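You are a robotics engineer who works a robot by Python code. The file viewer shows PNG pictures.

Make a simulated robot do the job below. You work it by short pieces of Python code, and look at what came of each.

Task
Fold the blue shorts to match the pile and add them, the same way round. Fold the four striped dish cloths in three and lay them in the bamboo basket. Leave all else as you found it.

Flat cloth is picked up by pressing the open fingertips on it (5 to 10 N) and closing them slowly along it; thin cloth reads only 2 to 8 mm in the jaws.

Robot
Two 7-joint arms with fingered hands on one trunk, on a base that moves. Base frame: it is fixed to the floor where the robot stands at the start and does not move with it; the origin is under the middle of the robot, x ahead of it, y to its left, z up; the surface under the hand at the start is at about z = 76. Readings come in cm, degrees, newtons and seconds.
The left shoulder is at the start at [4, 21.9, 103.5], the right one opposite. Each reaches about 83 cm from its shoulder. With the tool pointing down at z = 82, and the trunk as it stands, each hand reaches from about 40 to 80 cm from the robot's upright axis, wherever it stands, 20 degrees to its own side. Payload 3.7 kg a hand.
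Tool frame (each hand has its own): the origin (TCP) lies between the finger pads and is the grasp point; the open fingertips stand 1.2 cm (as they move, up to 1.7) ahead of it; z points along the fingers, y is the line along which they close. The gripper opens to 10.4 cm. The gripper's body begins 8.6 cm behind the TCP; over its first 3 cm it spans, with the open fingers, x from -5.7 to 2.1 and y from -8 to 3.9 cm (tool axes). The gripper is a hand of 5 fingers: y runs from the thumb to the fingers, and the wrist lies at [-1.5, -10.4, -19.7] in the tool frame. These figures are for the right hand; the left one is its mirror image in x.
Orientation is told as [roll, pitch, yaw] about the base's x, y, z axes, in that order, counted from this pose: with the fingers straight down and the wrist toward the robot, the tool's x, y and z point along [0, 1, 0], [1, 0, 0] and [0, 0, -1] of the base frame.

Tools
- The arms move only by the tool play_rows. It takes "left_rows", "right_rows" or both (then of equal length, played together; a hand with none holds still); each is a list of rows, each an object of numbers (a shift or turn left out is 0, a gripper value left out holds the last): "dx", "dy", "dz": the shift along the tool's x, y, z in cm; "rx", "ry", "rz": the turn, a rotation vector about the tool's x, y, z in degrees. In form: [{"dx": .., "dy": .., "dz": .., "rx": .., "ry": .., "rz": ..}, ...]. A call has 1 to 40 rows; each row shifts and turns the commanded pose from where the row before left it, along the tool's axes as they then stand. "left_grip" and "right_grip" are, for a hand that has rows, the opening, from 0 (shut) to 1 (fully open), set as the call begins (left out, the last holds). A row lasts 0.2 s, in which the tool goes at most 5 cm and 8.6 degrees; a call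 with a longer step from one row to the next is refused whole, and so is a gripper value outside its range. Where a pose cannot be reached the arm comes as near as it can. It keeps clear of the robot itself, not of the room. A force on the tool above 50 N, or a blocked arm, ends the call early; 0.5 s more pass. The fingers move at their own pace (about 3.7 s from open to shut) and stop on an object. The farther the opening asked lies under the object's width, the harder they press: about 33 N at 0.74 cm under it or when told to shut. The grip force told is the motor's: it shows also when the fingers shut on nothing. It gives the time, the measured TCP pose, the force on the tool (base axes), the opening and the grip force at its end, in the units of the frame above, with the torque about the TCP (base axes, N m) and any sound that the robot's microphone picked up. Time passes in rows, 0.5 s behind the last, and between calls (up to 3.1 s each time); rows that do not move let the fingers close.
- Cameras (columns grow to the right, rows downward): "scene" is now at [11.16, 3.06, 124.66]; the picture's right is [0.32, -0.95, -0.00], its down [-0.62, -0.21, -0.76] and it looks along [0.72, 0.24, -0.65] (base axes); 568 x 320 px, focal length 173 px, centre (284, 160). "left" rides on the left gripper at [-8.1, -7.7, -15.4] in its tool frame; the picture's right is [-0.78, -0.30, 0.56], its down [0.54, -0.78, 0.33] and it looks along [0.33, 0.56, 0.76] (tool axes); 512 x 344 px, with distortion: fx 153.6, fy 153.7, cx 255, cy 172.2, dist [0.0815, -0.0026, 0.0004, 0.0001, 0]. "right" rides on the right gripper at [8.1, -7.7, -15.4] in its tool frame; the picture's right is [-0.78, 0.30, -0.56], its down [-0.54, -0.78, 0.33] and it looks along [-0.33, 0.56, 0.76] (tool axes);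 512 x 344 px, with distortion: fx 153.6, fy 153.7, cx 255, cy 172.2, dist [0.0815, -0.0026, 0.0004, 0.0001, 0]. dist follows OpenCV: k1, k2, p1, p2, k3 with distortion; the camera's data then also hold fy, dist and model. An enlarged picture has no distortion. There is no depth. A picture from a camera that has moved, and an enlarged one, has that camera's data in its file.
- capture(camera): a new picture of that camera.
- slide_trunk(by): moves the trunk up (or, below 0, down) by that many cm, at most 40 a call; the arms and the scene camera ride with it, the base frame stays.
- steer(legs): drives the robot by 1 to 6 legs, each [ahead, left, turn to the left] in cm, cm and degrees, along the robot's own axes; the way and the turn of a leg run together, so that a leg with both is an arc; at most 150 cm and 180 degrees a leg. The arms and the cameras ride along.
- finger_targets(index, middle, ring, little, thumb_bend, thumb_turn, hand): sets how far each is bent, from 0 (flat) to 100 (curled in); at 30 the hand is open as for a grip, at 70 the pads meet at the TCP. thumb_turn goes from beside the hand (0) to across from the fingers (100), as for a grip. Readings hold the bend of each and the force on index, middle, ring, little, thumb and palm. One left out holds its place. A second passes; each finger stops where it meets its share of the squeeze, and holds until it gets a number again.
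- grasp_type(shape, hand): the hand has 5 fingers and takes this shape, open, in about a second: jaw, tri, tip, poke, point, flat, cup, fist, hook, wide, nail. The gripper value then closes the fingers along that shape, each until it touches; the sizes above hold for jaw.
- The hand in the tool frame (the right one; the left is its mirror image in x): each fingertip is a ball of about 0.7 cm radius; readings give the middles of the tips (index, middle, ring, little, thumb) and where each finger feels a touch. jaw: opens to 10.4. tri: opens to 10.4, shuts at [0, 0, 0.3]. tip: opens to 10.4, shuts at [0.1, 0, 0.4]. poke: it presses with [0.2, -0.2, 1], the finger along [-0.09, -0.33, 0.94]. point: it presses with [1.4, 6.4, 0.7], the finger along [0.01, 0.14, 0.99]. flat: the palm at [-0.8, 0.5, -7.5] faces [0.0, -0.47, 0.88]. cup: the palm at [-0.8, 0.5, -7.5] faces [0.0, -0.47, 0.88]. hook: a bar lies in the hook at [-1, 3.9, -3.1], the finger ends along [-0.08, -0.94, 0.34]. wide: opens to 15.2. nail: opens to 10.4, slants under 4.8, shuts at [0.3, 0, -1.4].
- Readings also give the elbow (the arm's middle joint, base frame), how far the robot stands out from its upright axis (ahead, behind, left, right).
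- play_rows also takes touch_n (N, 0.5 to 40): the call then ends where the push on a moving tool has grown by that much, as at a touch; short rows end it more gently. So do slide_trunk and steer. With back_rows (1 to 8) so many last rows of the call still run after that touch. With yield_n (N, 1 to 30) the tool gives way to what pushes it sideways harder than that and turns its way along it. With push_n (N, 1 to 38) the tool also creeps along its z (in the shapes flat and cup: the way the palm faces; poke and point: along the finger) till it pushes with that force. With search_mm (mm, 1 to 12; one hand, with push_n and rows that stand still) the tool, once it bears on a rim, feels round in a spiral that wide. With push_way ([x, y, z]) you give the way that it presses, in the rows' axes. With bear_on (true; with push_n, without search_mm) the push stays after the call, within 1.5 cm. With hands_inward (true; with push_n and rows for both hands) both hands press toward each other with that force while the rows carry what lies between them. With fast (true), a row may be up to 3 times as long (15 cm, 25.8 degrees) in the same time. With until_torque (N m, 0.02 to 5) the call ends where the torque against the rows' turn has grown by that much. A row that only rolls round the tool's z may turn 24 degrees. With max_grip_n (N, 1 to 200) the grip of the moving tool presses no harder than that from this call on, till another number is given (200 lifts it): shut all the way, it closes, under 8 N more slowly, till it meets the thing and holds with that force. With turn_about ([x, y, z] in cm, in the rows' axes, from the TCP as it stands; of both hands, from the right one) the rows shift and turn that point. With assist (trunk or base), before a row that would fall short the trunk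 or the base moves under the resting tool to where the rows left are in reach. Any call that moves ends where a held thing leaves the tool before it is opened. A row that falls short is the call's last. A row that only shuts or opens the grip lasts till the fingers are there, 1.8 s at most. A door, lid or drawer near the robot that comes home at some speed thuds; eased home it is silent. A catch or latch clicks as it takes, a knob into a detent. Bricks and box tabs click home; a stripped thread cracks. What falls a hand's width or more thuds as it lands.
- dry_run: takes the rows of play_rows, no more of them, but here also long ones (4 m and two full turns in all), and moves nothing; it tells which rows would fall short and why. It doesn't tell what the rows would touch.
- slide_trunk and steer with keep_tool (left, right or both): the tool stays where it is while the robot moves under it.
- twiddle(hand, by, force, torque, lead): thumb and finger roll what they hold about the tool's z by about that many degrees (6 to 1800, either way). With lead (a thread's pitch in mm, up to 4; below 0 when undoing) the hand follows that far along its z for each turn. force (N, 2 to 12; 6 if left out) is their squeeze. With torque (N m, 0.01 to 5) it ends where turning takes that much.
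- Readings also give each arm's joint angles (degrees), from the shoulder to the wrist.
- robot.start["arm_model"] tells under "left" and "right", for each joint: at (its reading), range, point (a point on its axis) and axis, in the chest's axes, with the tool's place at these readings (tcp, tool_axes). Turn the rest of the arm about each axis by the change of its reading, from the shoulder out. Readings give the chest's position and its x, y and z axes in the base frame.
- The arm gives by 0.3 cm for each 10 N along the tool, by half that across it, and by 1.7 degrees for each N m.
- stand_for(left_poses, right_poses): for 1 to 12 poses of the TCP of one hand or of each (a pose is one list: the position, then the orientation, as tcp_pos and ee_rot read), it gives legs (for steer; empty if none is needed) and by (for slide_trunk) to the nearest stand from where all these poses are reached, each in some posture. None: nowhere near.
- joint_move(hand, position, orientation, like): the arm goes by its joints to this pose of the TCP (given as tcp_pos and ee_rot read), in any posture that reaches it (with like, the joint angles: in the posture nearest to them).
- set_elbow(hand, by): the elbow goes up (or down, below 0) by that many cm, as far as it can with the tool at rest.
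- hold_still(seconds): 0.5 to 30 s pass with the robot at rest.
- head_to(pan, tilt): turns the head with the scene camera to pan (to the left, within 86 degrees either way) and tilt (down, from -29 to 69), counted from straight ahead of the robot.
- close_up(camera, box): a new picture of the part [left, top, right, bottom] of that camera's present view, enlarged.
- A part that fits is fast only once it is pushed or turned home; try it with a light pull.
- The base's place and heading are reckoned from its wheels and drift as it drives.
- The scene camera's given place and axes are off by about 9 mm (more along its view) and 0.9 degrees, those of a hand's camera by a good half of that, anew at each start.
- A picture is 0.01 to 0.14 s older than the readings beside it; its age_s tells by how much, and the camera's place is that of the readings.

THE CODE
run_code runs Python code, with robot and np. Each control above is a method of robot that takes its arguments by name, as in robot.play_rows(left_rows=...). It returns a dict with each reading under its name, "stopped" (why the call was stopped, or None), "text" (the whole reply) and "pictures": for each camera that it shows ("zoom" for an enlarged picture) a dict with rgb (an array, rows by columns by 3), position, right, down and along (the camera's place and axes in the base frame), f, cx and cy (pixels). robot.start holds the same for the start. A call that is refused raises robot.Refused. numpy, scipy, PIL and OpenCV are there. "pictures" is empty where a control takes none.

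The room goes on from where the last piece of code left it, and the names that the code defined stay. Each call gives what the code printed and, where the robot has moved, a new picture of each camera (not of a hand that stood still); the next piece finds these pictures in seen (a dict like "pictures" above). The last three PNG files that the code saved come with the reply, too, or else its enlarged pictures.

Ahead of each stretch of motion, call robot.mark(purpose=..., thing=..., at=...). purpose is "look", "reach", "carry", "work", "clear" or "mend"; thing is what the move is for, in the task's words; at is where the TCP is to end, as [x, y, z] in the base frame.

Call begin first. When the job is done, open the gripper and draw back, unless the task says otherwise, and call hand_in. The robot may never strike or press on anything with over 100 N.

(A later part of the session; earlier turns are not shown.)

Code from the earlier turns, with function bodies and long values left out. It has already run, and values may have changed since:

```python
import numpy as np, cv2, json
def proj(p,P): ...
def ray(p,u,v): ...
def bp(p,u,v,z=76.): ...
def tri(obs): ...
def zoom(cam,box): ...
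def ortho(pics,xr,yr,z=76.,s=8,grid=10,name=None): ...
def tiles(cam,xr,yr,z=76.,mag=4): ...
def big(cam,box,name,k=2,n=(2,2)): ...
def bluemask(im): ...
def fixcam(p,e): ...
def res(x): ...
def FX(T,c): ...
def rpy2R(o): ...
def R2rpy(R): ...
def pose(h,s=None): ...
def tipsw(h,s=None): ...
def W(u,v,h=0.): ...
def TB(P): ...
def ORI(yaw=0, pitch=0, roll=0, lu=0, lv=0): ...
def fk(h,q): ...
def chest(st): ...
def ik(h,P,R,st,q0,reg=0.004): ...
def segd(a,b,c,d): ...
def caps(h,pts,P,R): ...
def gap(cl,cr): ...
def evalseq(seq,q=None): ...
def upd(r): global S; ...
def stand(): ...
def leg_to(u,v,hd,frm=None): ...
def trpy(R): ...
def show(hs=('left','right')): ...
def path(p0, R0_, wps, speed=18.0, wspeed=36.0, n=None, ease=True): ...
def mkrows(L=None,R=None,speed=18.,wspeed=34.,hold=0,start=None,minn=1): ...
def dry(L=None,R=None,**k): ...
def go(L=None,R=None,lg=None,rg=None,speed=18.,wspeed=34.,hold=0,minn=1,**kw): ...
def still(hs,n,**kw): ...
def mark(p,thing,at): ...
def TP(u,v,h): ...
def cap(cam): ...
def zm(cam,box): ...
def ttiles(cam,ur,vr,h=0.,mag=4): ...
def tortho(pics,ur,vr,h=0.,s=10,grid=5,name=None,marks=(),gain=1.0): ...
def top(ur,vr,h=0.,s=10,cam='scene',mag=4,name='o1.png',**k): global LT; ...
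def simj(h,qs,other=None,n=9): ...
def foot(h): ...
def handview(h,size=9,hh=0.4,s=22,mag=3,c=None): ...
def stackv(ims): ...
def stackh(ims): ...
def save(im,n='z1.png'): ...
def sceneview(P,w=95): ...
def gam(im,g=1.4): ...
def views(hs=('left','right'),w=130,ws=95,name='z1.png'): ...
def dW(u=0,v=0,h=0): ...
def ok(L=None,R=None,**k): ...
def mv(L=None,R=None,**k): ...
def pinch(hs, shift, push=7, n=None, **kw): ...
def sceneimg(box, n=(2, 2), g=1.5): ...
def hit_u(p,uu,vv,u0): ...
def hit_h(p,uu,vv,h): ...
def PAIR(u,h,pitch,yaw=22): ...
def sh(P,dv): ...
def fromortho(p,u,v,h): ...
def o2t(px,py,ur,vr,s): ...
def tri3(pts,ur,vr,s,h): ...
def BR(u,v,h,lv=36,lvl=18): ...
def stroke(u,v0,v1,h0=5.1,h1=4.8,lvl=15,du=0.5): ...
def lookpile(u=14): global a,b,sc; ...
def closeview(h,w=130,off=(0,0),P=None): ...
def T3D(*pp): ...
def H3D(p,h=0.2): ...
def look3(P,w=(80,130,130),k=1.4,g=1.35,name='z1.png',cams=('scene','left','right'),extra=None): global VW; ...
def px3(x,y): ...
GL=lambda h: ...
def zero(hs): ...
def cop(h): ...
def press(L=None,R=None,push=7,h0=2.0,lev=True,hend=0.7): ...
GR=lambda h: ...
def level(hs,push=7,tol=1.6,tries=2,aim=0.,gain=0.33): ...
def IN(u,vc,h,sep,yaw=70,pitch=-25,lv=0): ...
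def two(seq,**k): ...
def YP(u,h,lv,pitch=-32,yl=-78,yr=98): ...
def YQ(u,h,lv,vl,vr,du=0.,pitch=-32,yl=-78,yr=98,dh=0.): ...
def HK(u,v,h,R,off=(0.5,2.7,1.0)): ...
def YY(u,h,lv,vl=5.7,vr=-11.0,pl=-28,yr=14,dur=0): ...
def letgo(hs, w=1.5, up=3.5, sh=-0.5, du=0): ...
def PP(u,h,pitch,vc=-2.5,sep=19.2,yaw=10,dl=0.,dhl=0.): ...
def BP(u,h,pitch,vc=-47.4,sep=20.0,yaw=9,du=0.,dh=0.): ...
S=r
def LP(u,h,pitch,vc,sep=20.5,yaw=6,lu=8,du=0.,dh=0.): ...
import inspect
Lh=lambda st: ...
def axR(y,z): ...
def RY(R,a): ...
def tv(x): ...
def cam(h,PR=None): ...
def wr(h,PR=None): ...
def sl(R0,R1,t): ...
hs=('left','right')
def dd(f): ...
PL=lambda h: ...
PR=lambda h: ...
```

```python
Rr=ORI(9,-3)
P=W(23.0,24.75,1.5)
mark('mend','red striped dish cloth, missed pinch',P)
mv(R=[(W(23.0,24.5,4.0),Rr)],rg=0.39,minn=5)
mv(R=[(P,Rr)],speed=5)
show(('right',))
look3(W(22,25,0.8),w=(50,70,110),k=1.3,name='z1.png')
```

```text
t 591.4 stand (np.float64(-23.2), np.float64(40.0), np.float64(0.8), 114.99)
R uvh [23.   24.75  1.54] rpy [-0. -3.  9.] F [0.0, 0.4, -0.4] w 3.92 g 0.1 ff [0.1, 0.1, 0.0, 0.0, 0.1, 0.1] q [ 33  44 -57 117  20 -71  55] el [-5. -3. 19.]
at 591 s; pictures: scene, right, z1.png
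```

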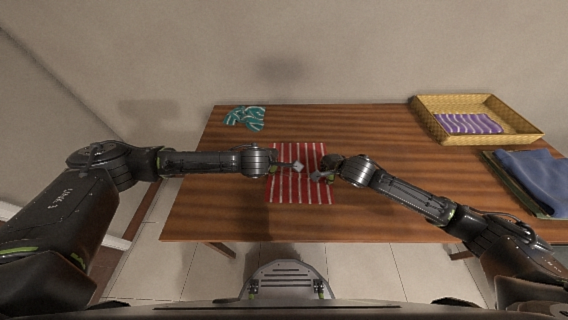

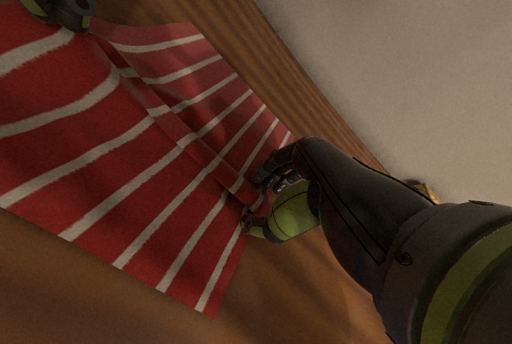

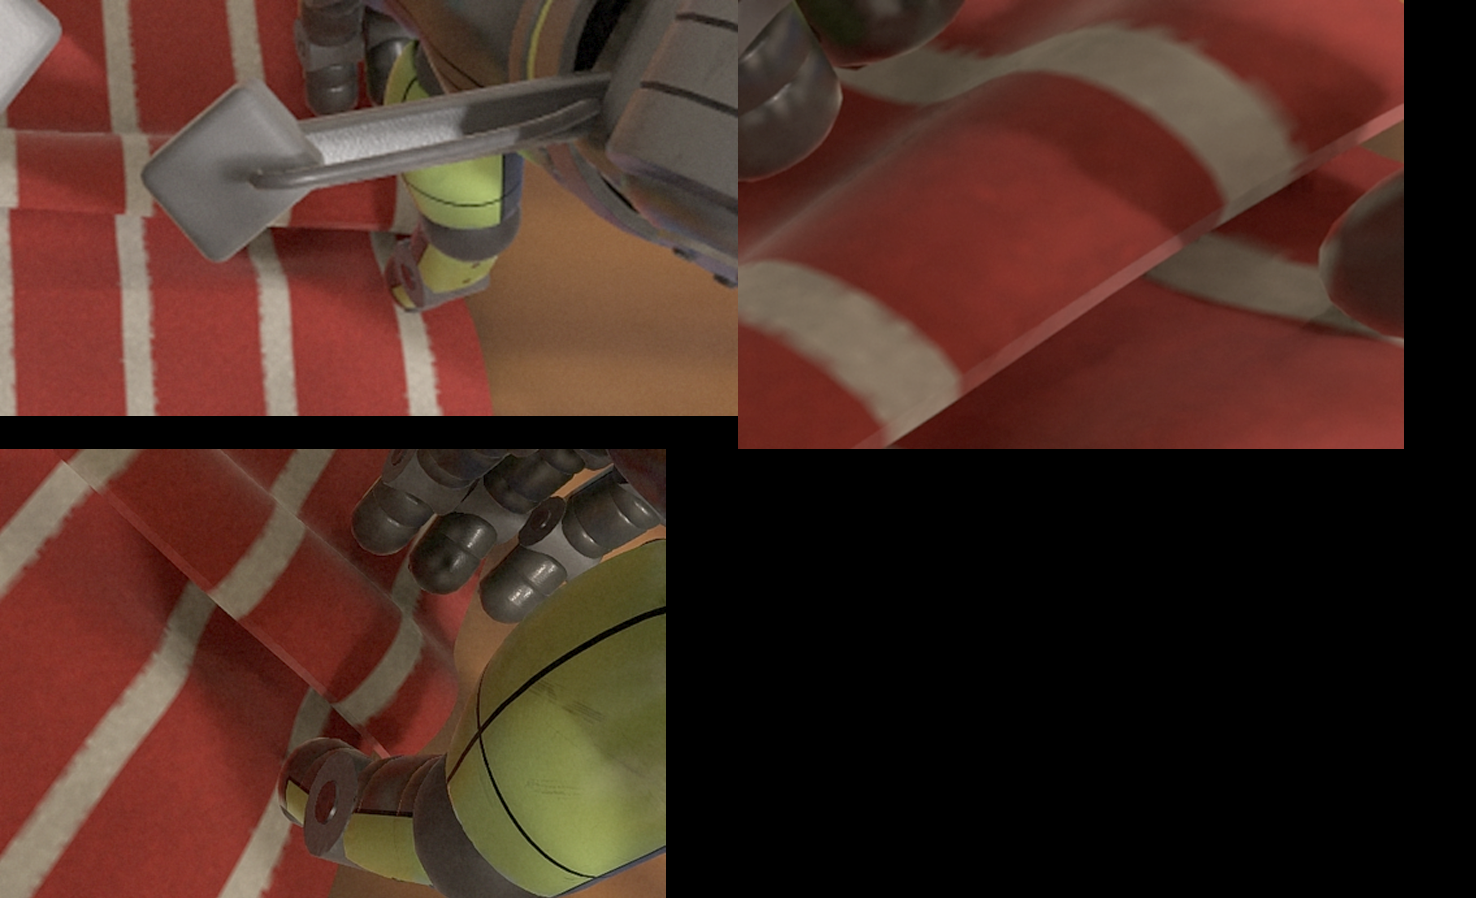

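```python
go(R=[(W(23.0,24.75,1.42),Rr)],rg=0.0,hold=8,max_grip_n=12)
show(('right',))
mv(R=[(W(22.9,24.3,5.0),ORI(8,-2))],speed=8)
show()
views()
```

```text
t 593.5 stand (np.float64(-23.2), np.float64(40.0), np.float64(0.8), 114.99)
R uvh [22.93 24.71  1.48] rpy [ 0. -3.  9.] F [-0.5, 0.5, 0.9] w 0.0 g 11.5 ff [0.0, 0.0, 0.0, 0.0, 0.1, 0.1] q [ 33  45 -57 117  20 -69  55] el [-5. -3. 19.]
t 594.7 stand (np.float64(-23.2), np.float64(40.0), np.float64(0.8), 114.99)
L uvh [22.76 44.31  4.59] rpy [ 0. -1. -7.] F [-0.3, 0.0, 0.0] w 0.0 g 12.5 ff [0.0, 0.0, 0.0, 0.1, 0.1, 0.0] q [ 70  29 -95 112  30 -77  84] el [ 7. 76. 29.]
R uvh [22.93 24.37  4.93] rpy [-0. -2.  8.] F [0.0, 0.5, -0.5] w 0.0 g 11.8 ff [0.0, 0.1, 0.0, 0.0, 0.0, 0.1] q [ 36  46 -55 120  25 -76  54] el [-4. -3. 20.]
at 595 s; pictures: scene, right, z1.png
```

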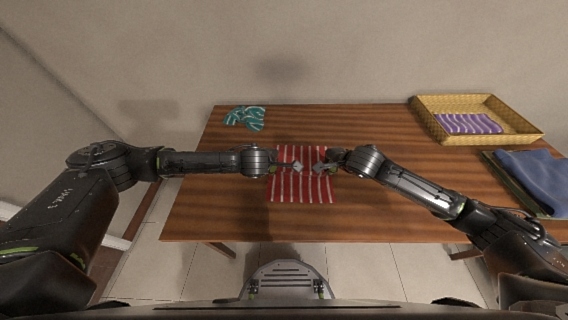

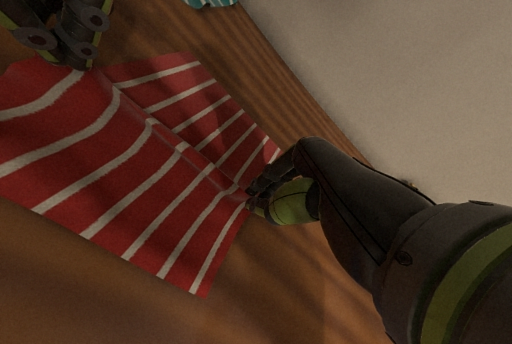

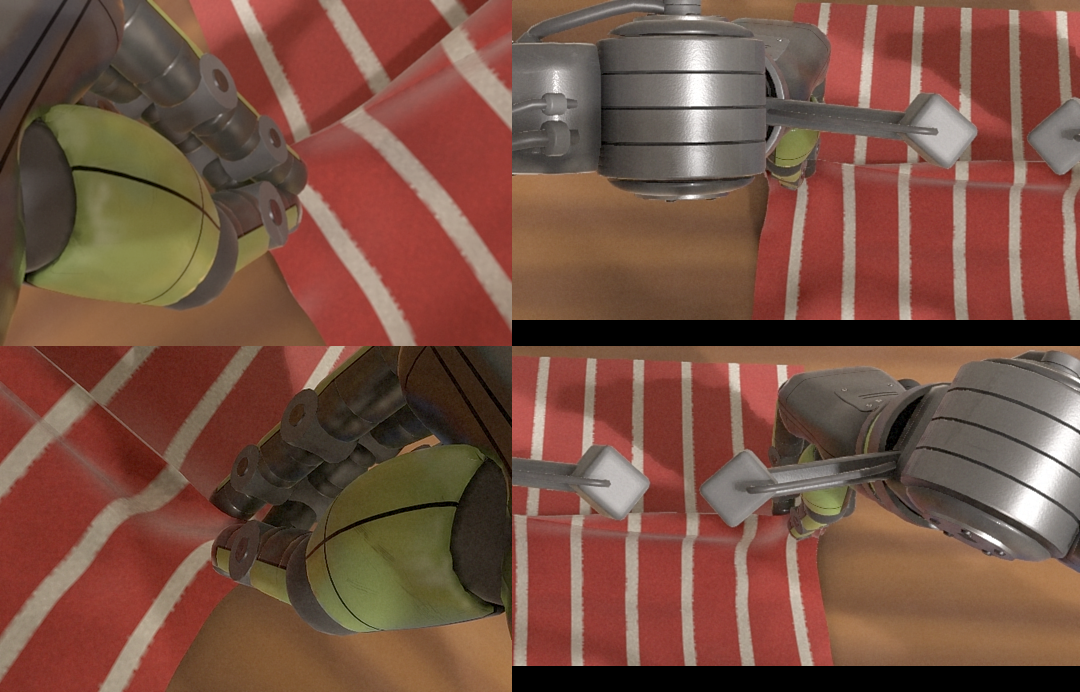

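```python
seq=[BP(24,10,-4,vc=34.5,sep=20.0,yaw=8.5),BP(30,21,-12,vc=35.8,sep=20.0),BP(40.3,31.8,-22,vc=37.2,sep=20.0)]
mark('carry','red striped dish cloth',seq[-1][0][0])
two(seq,speed=14,hold=2)
show()
look3(W(40,37,22),w=(170,240,240),k=1.3,name='z1.png')
```

```text
t 599.6 stand (np.float64(-23.2), np.float64(40.0), np.float64(0.8), 114.91)
L uvh [40.21 47.1  31.85] rpy [  4. -22. -10.] F [-0.2, -0.2, -0.1] w 0.0 g 12.4 ff [0.0, 0.1, 0.0, 0.1, 0.0, 0.0] q [ 94  28 -81  94  43 -70  60] el [ 9. 76. 41.]
R uvh [40.44 27.19 31.71] rpy [ -4. -22.  10.] F [0.8, 0.2, -0.6] w 0.0 g 12.1 ff [0.0, 0.0, 0.0, 0.0, 0.1, 0.0] q [ 72  30 -48  98  33 -81  38] el [ 9.  4. 31.]
at 600 s; pictures: scene, right, left, z1.png
```

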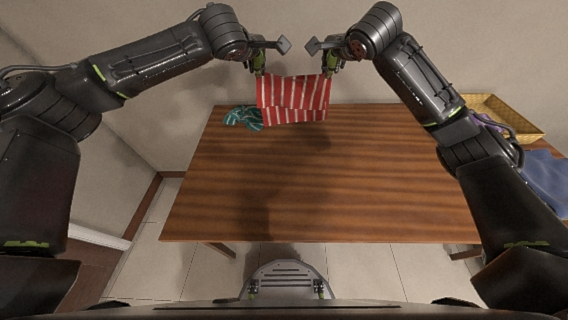

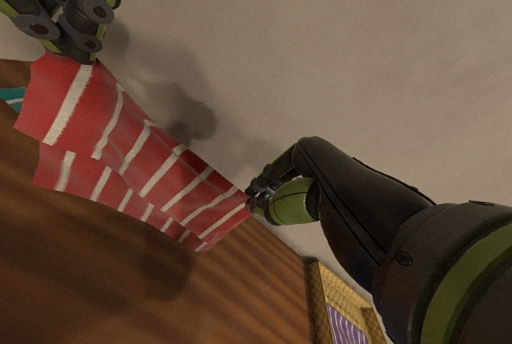

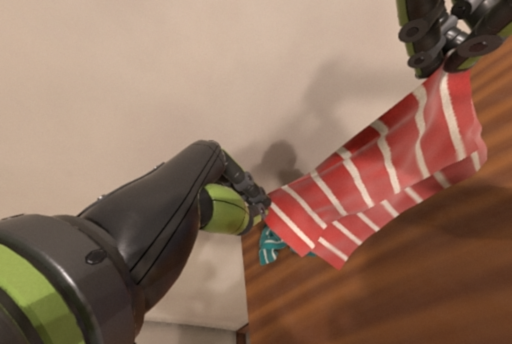

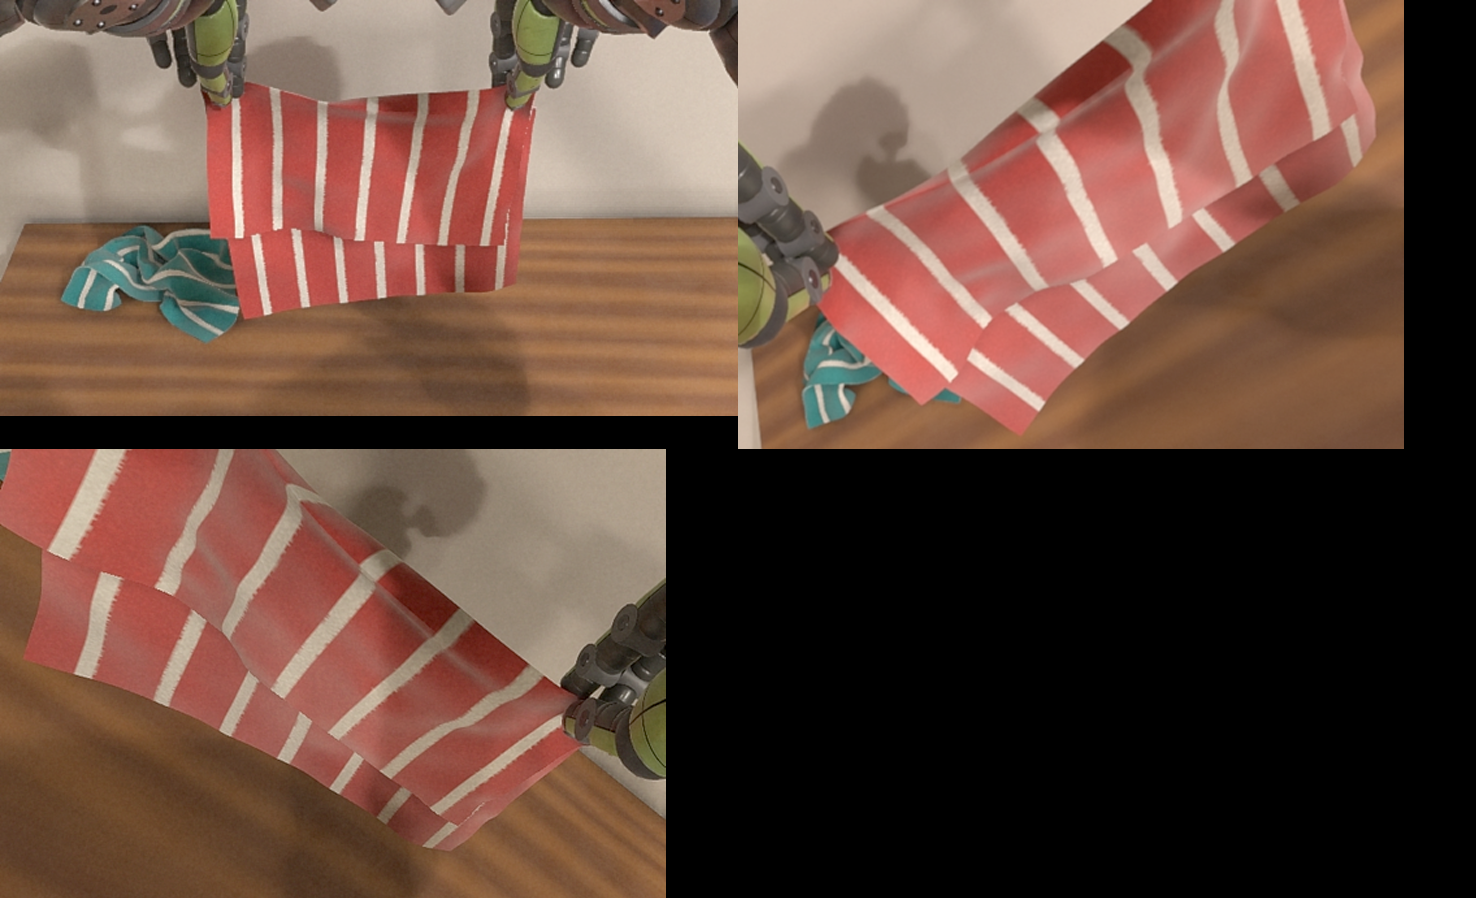

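```python
print('short hem'); T3D((238,238),(952,378),(62,555)); T3D((362,240),(1108,261),(281,695)); T3D((489,245),(1320,138),(438,812))
print('long hem'); T3D((267,314),(1039,409),(84,677)); T3D((382,297),(1171,286),(284,762)); T3D((499,288),(1358,164),(429,846))
print('ridge'); T3D((374,98),(1030,103),(378,553)); T3D((326,102),(955,165),(293,487))
```

```text
short hem
[39.26 47.51 19.79] [0.09 0.19 0.16]
[40.29 37.5  18.8 ] [0.01 0.08 0.09]
[40.08 27.09 18.25] [0.17 0.29 0.16]
long hem
[39.26 45.8  11.66] [0.07 0.16 0.15]
[40.81 35.44 12.29] [0.08 0.11 0.11]
[40.61 25.21 13.39] [0.02 0.23 0.23]
ridge
[38.78 37.01 31.57] [0.16 0.13 0.12]
[38.91 40.26 31.33] [0.22 0.22 0.16]
at 600 s; pictures: none, as the robot has not moved
```

```python
st=stand()
evalseq([(st,)+BP(u,h,p,vc=35,sep=20.2) for u,h,p in [(39,22,-24),(34,17,-27),(27,10,-30),(20.5,3.4,-32)]])
print()
evalseq([(st,)+BP(u,h,p,vc=34,sep=20.2) for u,h,p in [(36,1.2,0),(28,16,-8),(21,27,-18),(18.5,32,-24),(19.5,29.5,-22),(24,25,-18),(32,17,-12),(40,9,-8),(46,2.8,-8)]])
```

```text
(np.float64(-23.2), np.float64(40.0), np.float64(0.8), 114.91)  l e=0.0/0 q=[ 83  27 -86  96  27 -67  70] el=[ 9 75 35] r e=0.0/0 q=[ 58  37 -51 103  24 -69  43] el=[ 4  1 26] gap 0.2
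(np.float64(-23.2), np.float64(40.0), np.float64(0.8), 114.91)  l e=0.0/0 q=[ 76  30 -90 108  13 -72  79] el=[ 8 76 32] r e=0.0/0 q=[ 46  41 -52 115  12 -67  51] el=[ 0 -1 22] gap 0.2
(np.float64(-23.2), np.float64(40.0), np.float64(0.8), 114.91)  l e=0.0/0 q=[ 64  31 -96 117  -6 -80  88] el=[ 5 77 26] r e=0.0/0 q=[ 29  46 -54 124  -8 -64  62] el=[-6 -3 19] gap 0.2
(np.float64(-23.2), np.float64(40.0), np.float64(0.8), 114.91)  l e=0.0/0 q=[  52   31 -102  118  -23  -85   93] el=[ 2 77 21] r e=0.0/0 q=[ 14  48 -58 125 -30 -61  73] el=[-12  -4  17] gap 0.2

(np.float64(-23.2), np.float64(40.0), np.float64(0.8), 114.91)  l e=0.0/0 q=[ 69  18 -91  74  40 -56  62] el=[ 9 70 28] r e=0.0/0 q=[ 48  32 -56  83  34 -62  36] el=[ 2  3 21] gap 0.2
(np.float64(-23.2), np.float64(40.0), np.float64(0.8), 114.91)  l e=0.0/0 q=[ 80  29 -87 110  38 -79  75] el=[ 8 76 34] r e=0.0/0 q=[ 51  44 -51 118  35 -82  48] el=[ 0 -3 25] gap 0.2
(np.float64(-23.2), np.float64(40.0), np.float64(0.8), 114.91)  l e=0.0/0 q=[ 94  30 -85 130  43 -94  86] el=[ 9 76 41] r e=0.0/0 q=[ 63  51 -49 140  40 -95  59] el=[ 1 -5 30] gap 0.2
(np.float64(-23.2), np.float64(40.0), np.float64(0.8), 114.91)  l e=0.0/0 q=[107  29 -88 136  48 -97  94] el=[ 8 76 47] r e=1.7/2 q=[ 75  51 -50 141  47 -99  62] el=[ 2 -5 34] gap 0.2
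(np.float64(-23.2), np.float64(40.0), np.float64(0.8), 114.91)  l e=0.0/0 q=[108  29 -94 134  46 -92  96] el=[ 7 76 47] r e=1.1/1 q=[ 73  53 -54 141  44 -94  63] el=[ 1 -6 34] gap 0.2
(np.float64(-23.2), np.float64(40.0), np.float64(0.8), 114.91)  l e=0.0/0 q=[103  30 -99 125  42 -83  92] el=[ 8 76 45] r e=0.0/0 q=[ 68  54 -60 134  38 -85  61] el=[ 0 -6 32] gap 0.2
(np.float64(-23.2), np.float64(40.0), np.float64(0.8), 114.91)  l e=0.0/0 q=[  93   26 -102  104   40  -67   82] el=[ 9 75 40] r e=0.0/0 q=[ 64  47 -65 112  36 -72  54] el=[ 2 -3 29] gap 0.2
(np.float64(-23.2), np.float64(40.0), np.float64(0.8), 114.91)  l e=0.0/0 q=[  84   18 -103   76   44  -52   70] el=[11 70 35] r e=0.0/0 q=[ 62  36 -68  85  37 -58  44] el=[ 5  1 27] gap 0.2
(np.float64(-23.2), np.float64(40.0), np.float64(0.8), 114.91)  l e=0.0/0 q=[  76    6 -101   46   49  -38   55] el=[11 64 30] r e=0.0/0 q=[ 62  24 -70  58  40 -43  34] el=[ 8  7 25] gap 0.2
at 600 s; pictures: none, as the robot has not moved
```

```python
seq=[BP(u,h,p,vc=v,sep=20.1,du=du) for u,h,p,v,du in [(39.5,23,-23,35.8,0),(35,17.6,-26,34.8,0.4),(28,10.4,-29,34.3,0.8),(21.3,3.2,-30,34.2,1.0)]]
mark('mend','red striped dish cloth (flap too long)',seq[-1][0][0])
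two(seq,speed=14)
letgo(hs,w=1.7,sh=-0.2,up=4.5,du=-1.0)
show()
top((10,48),(14,54),h=0.3,s=22,mag=4,name='o1.png');
```

```text
t 605.7 stand (np.float64(-23.2), np.float64(40.0), np.float64(0.8), 114.9)
L uvh [19.64 44.38  7.6 ] rpy [  5. -30. -10.] F [-0.1, 0.2, -0.3] w 1.68 g 0.0 ff [0.0, 0.1, 0.1, 0.0, 0.0, 0.0] q [  61   30 -104  126  -14  -92   93] el [ 5. 76. 24.]
R uvh [20.58 24.16  7.68] rpy [ -5. -30.  10.] F [1.6, -0.1, -0.8] w 1.68 g 0.1 ff [0.0, 0.0, 0.0, 0.1, 0.0, 0.0] q [ 18  51 -56 133 -20 -66  68] el [-11.  -5.  18.]
at 606 s; pictures: scene, right, left, o1.png
```

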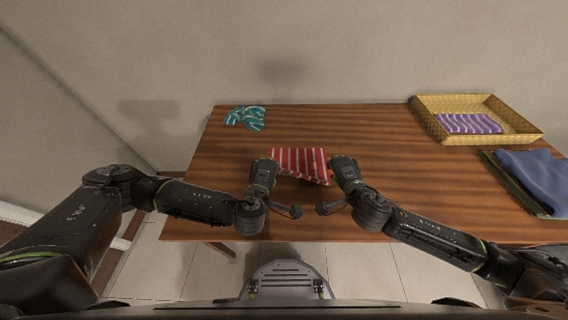

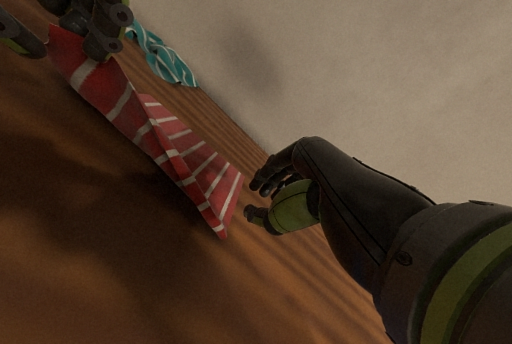

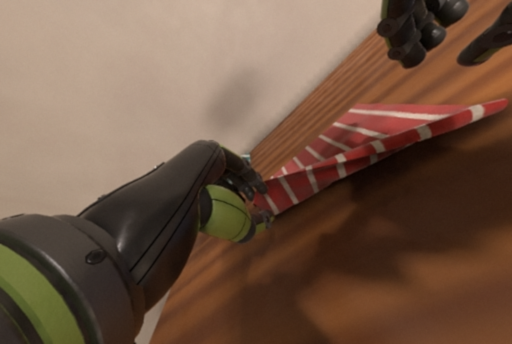

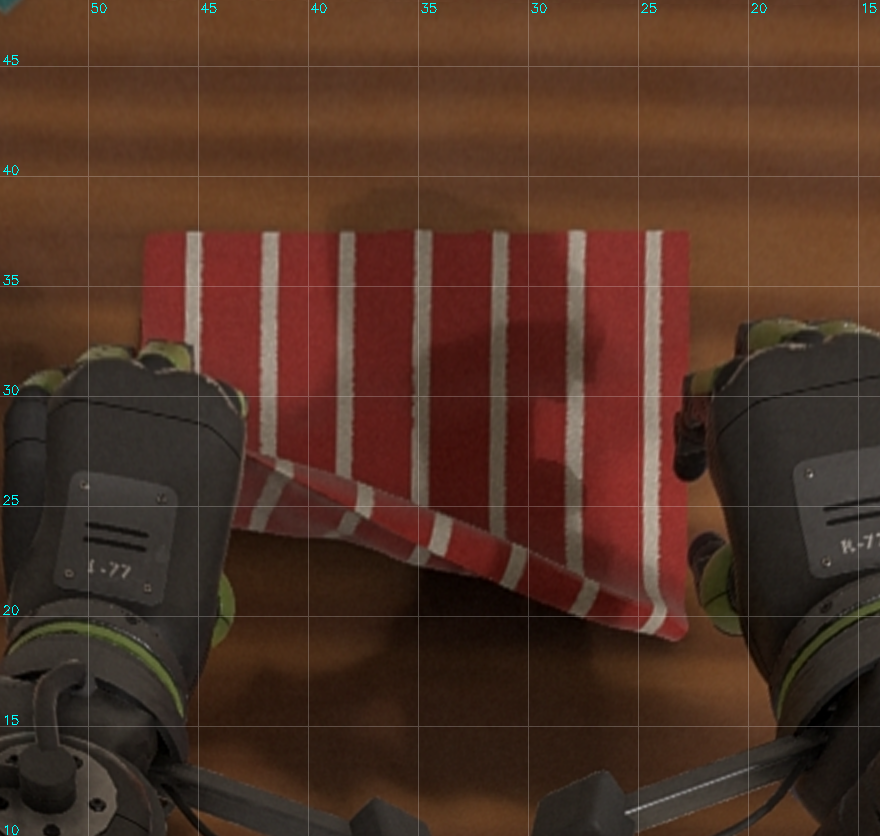

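```python
look3(W(20,44.3,7),w=(70,100,90),k=1.3,name='z1.png')
```

```text
at 606 s; pictures: z1.png
```

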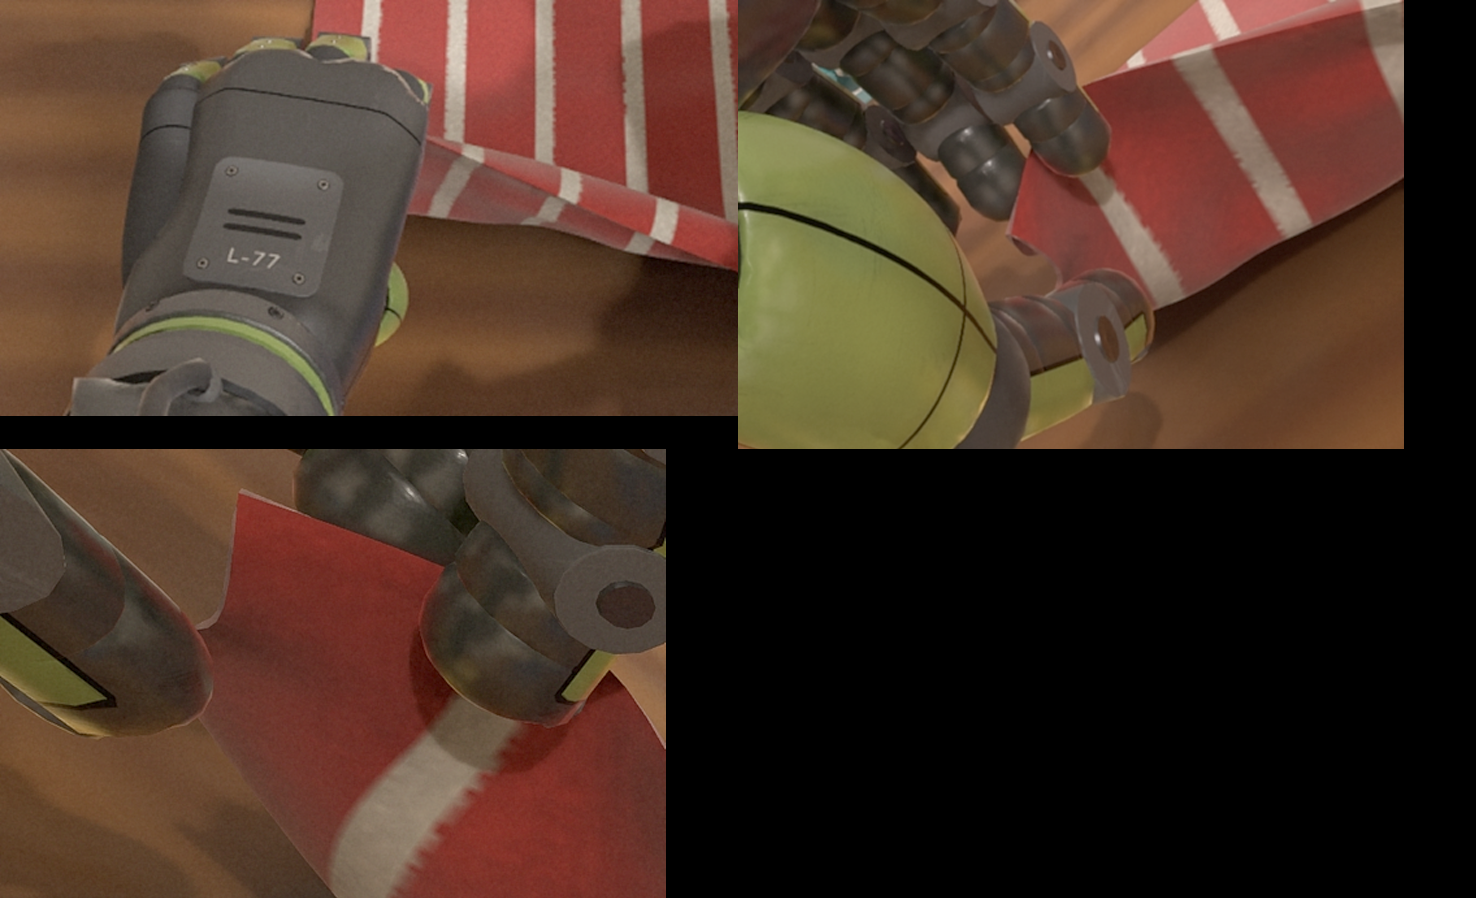

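```python
print(S['left_bend'])
mark('mend','red striped dish cloth (caught between fingers)',pose('left')[0])
upd(robot.finger_targets(middle=48,ring=48,little=48,hand='left'))
print(S['left_bend'])
look3(W(20,44.3,6),w=(70,110,120),k=1.3,name='z1.png')
```

```text
[64.0, 63.0, 64.0, 63.0, 64.0, 100.0]
[64.0, 51.0, 50.0, 49.0, 63.0, 100.0]
at 607 s; pictures: scene, z1.png
```

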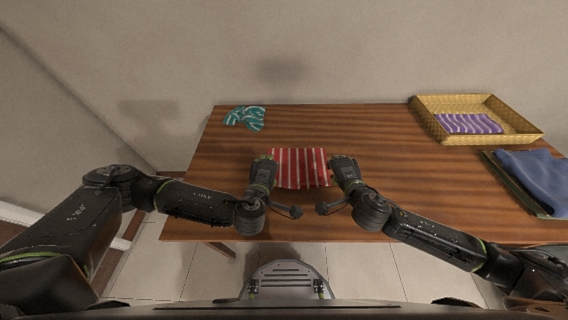

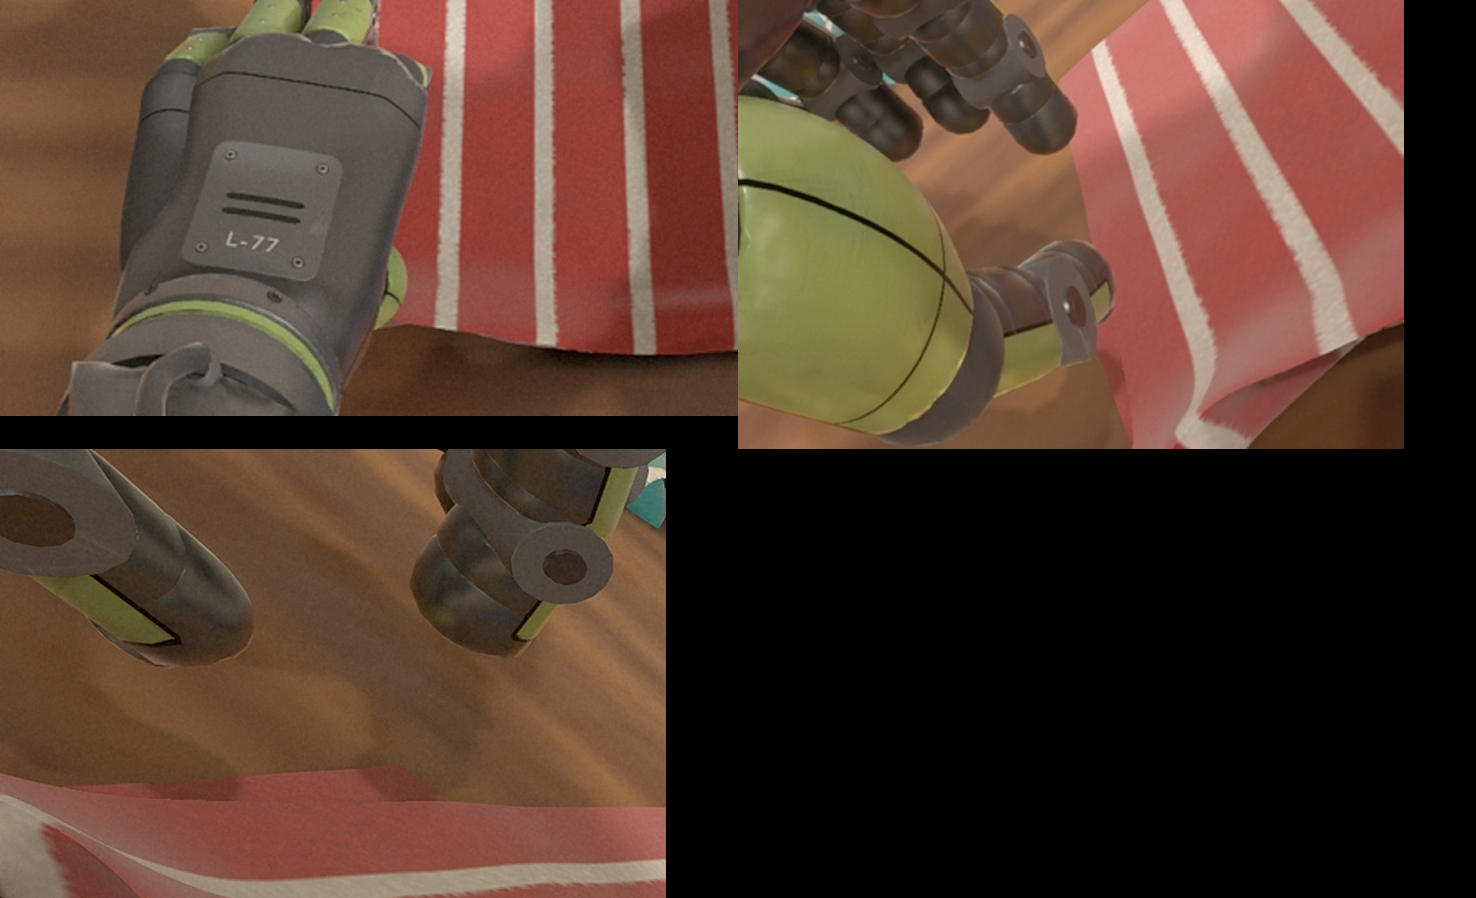

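```python
top((12,46),(16,54),h=0.3,s=26,mag=4,name='o1.png');
```

```text
at 607 s; pictures: o1.png
```

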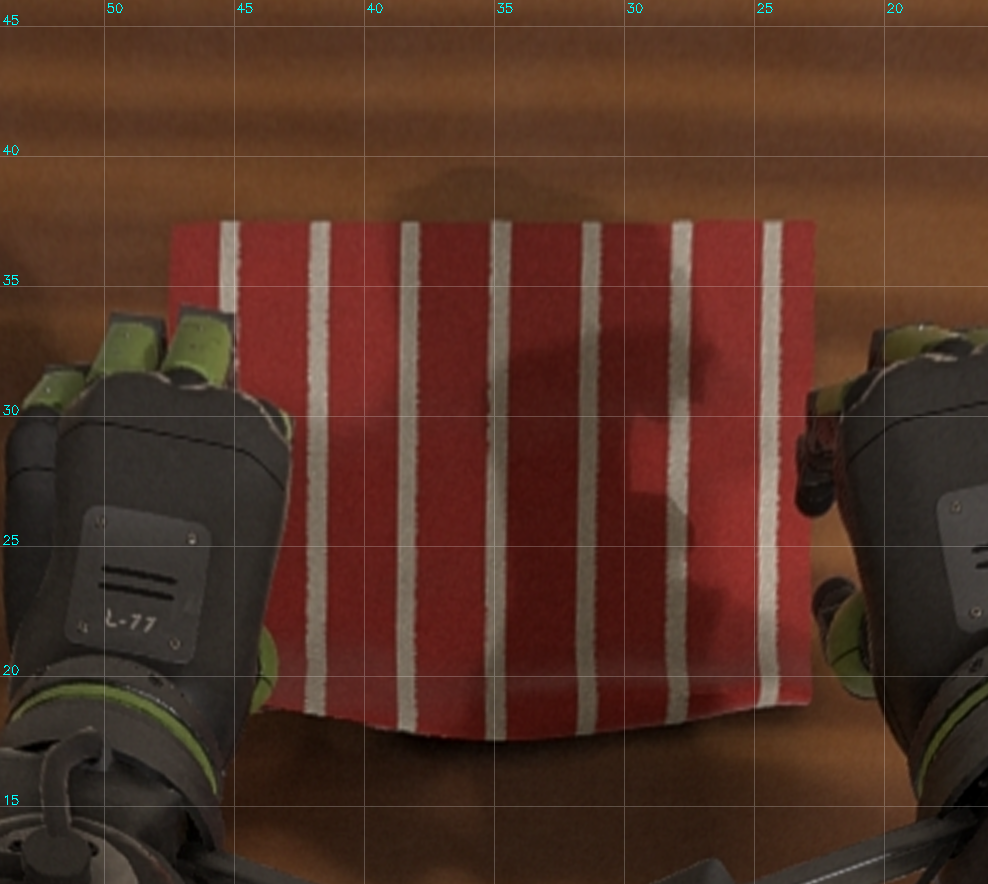

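```python
look3(W(22,24,0.8),w=(80,110,170),k=1.3,name='z1.png')
```

```text
at 607 s; pictures: z1.png
```

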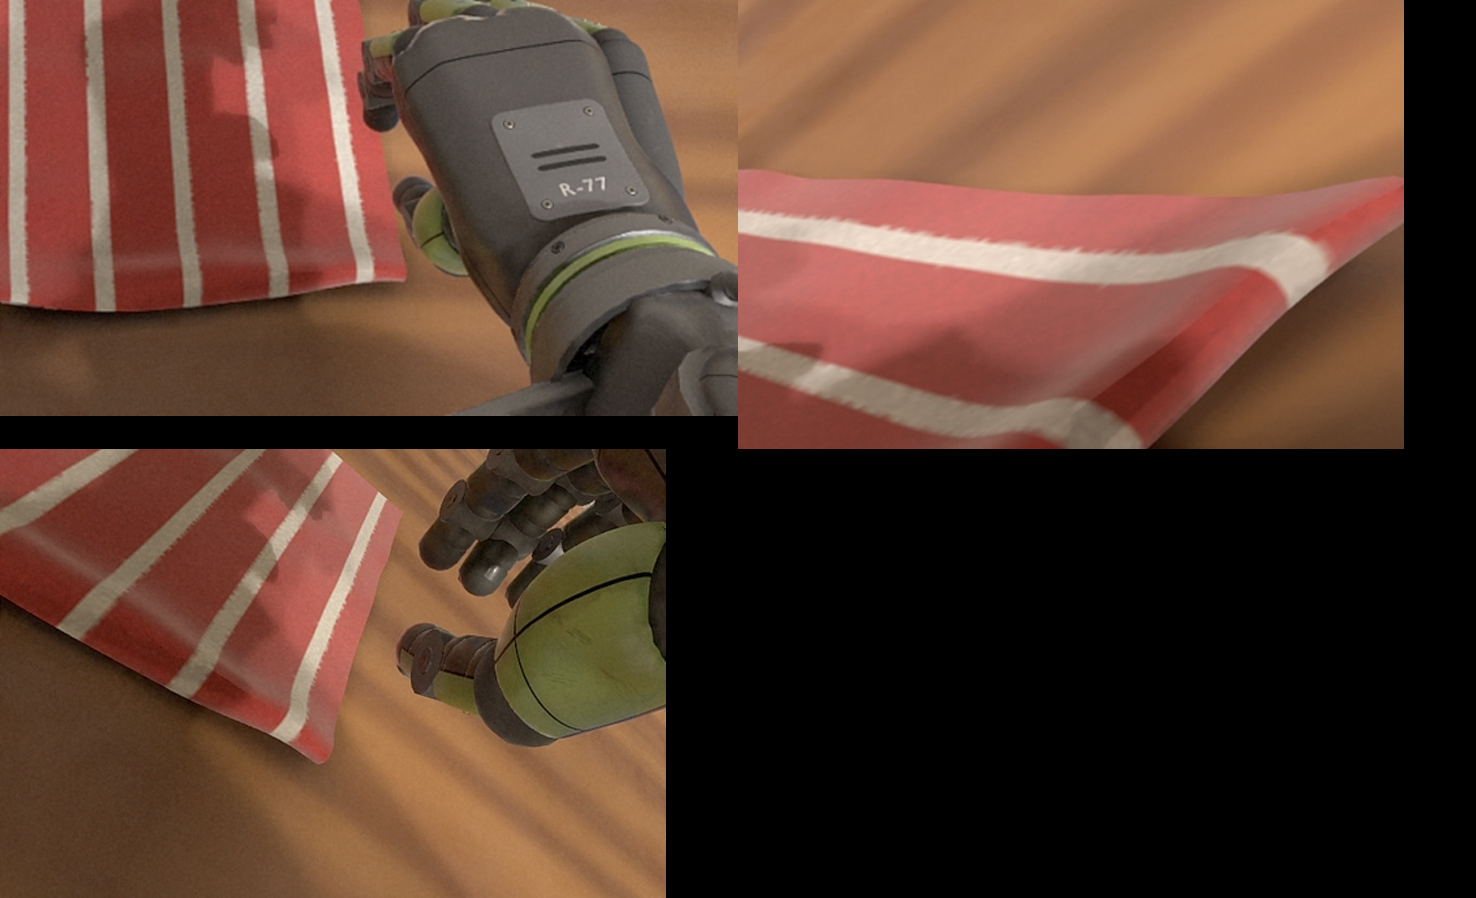

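```python
look3(W(23,46,0.8),w=(80,170,110),k=1.3,name='z2.png')
```

```text
at 607 s; pictures: z2.png
```

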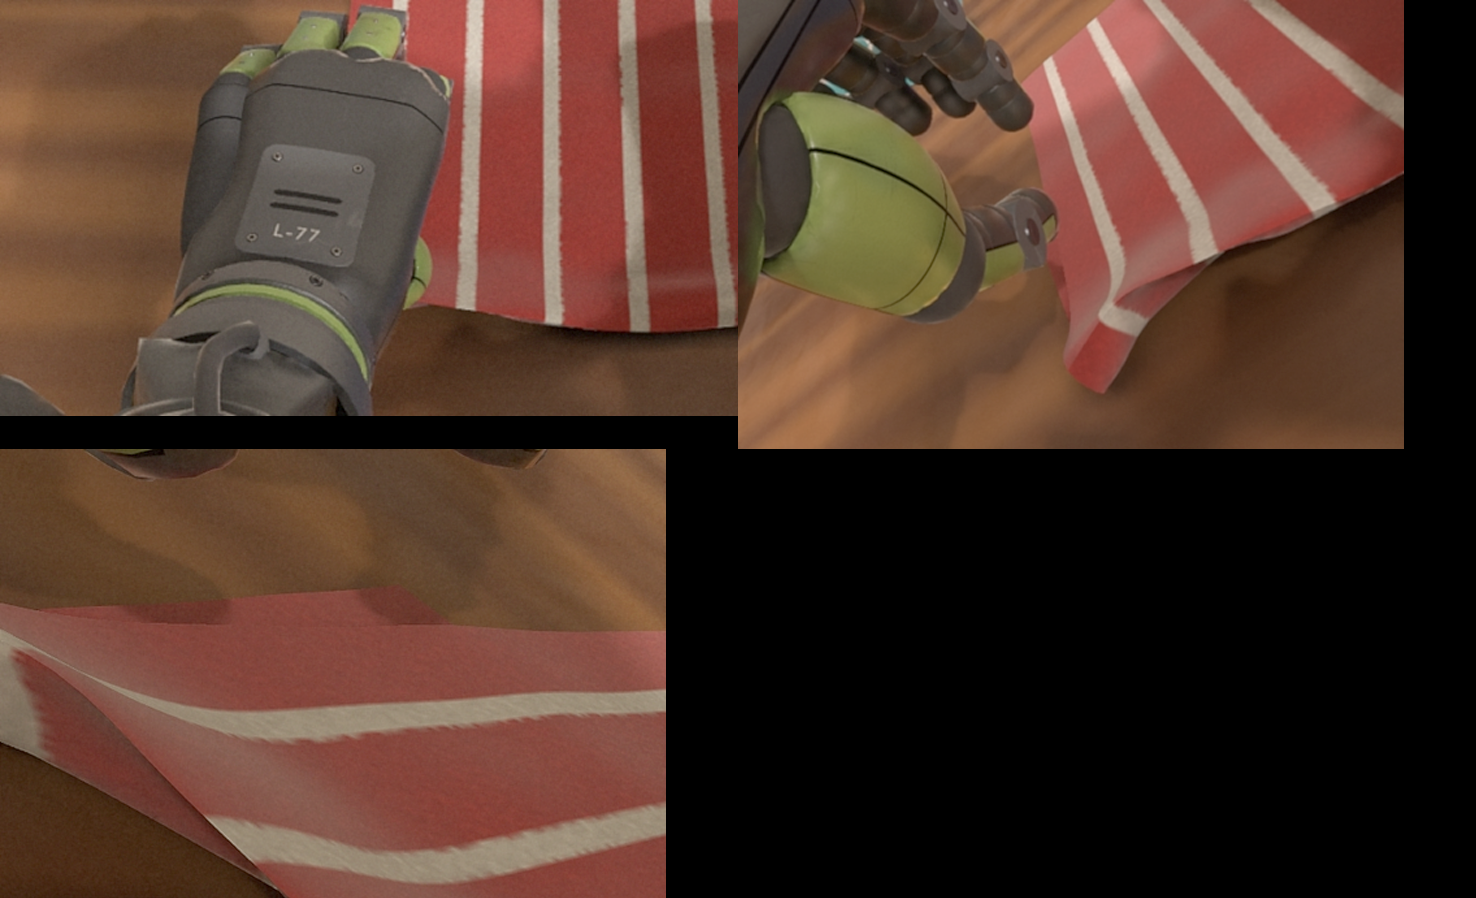

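```python
T3D((466,308),(1208,258),(232,838))
T3D((553,321),(1322,212))
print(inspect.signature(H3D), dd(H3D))
print(H3D((398,587),0.15))
print(H3D((1105,392),0.6), H3D((1140,332),0.5))
T3D((1140,332),(20,748))
look3(W(18,32,0.8),w=(110,200,200),k=1.3,name='z1.png')
```

```text
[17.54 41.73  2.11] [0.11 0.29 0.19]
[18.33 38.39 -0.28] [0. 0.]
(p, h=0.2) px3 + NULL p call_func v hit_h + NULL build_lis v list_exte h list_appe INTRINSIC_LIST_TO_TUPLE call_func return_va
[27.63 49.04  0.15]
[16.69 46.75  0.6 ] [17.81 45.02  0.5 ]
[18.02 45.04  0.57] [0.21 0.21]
at 607 s; pictures: z1.png
```

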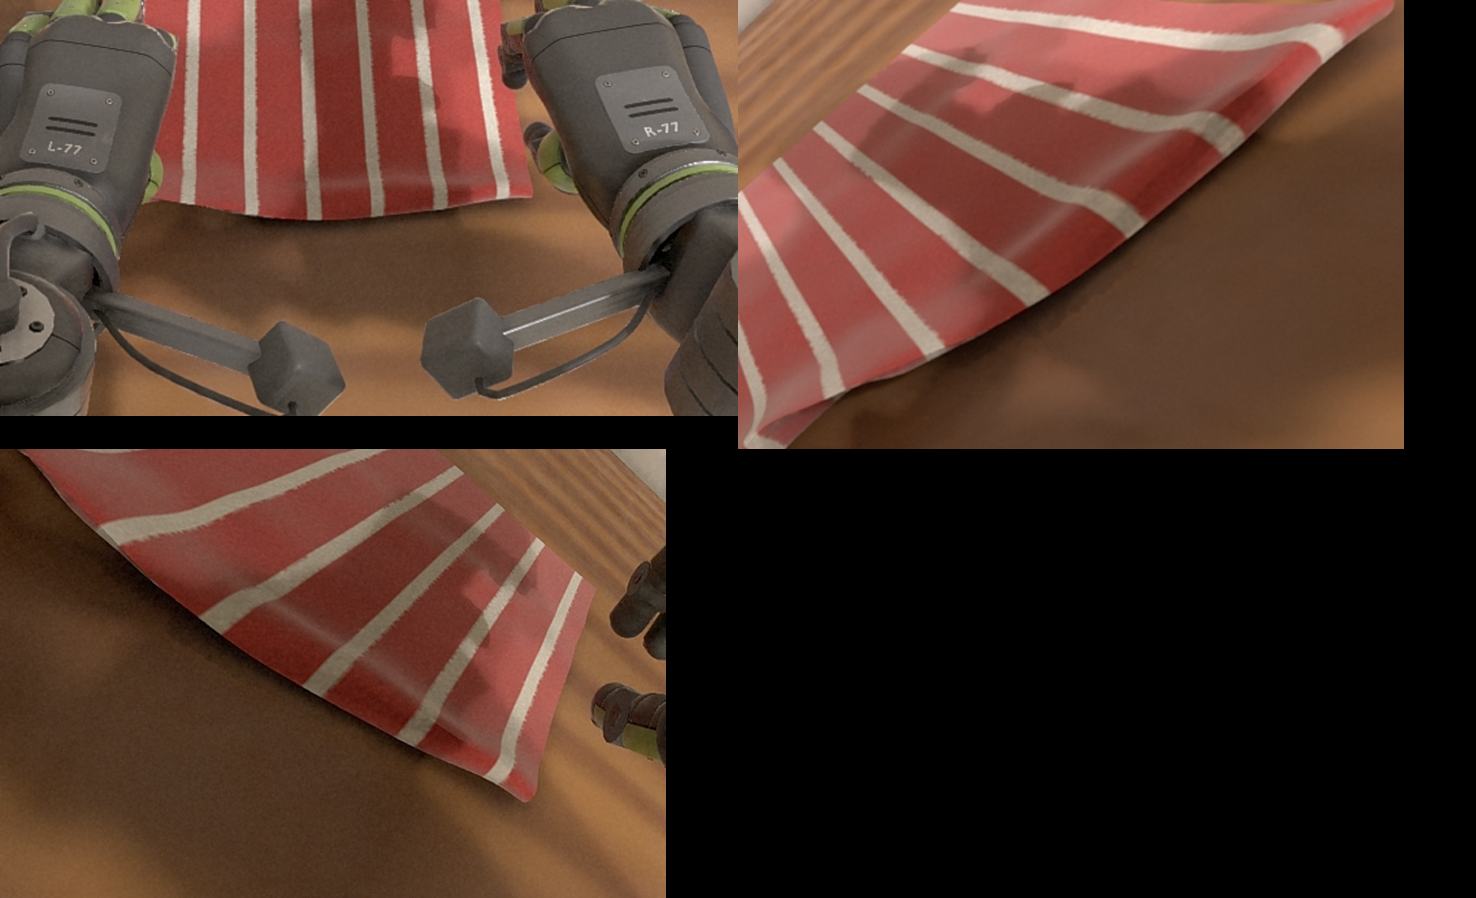

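```python
PL=lambda h:(W(34.6,45.35,h),ORI(-7,-0.6)); PR=lambda h:(W(34.6,24.8,h),ORI(7,-0.7))
mid=((W(27.5,44.9,7),ORI(-8,-14)),(W(28,24.5,7),ORI(8,-14)))
mark('mend','red striped dish cloth, far hem',PL(1.1)[0])
two([mid,(PL(2.3),PR(2.3))],lg=0.36,rg=0.36,speed=14)
show()
print(dd(handview))
save(stackh([handview('left'),handview('right')]),'z1.png')
```

```text
t 609.0 stand (np.float64(-23.2), np.float64(40.0), np.float64(0.8), 114.97)
L uvh [34.59 45.4   2.4 ] rpy [ 0. -1. -7.] F [-0.2, 0.2, 0.2] w 3.75 g 0.0 ff [0.1, 0.0, 0.0, 0.0, 0.0, 0.1] q [ 70  22 -92  83  37 -60  68] el [ 9. 73. 29.]
R uvh [34.56 24.75  2.34] rpy [ 0. -1.  7.] F [0.0, 0.5, -0.4] w 3.58 g 0.1 ff [0.1, 0.0, 0.0, 0.0, 0.1, 0.0] q [ 46  33 -55  90  30 -67  42] el [ 2.  3. 20.]
c to L1 TB + NULL pose + NULL h call 0 binary_su call to L2 c c, c 0 binary_su size - c 0 binary_su size + build_tup ur, c 1 binary_su size - c 1 binary_su size + build_tup vr np hstack + NULL|self 'scene' h build_tup get_iter cm swap build_lis swap get_iter to L6 cm top + NULL ur, vr hh, s cm, cm 'scene' bool(==) to L4 6 to L5 mag None foot + NULL h call 1.4 ('cam', 'mag', 'name', 'marks', 'gain') call_kw list_appe to L3 end_for swap cm call return_va swap swap cm reraise
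at 609 s; pictures: scene, right, left, z1.png
```

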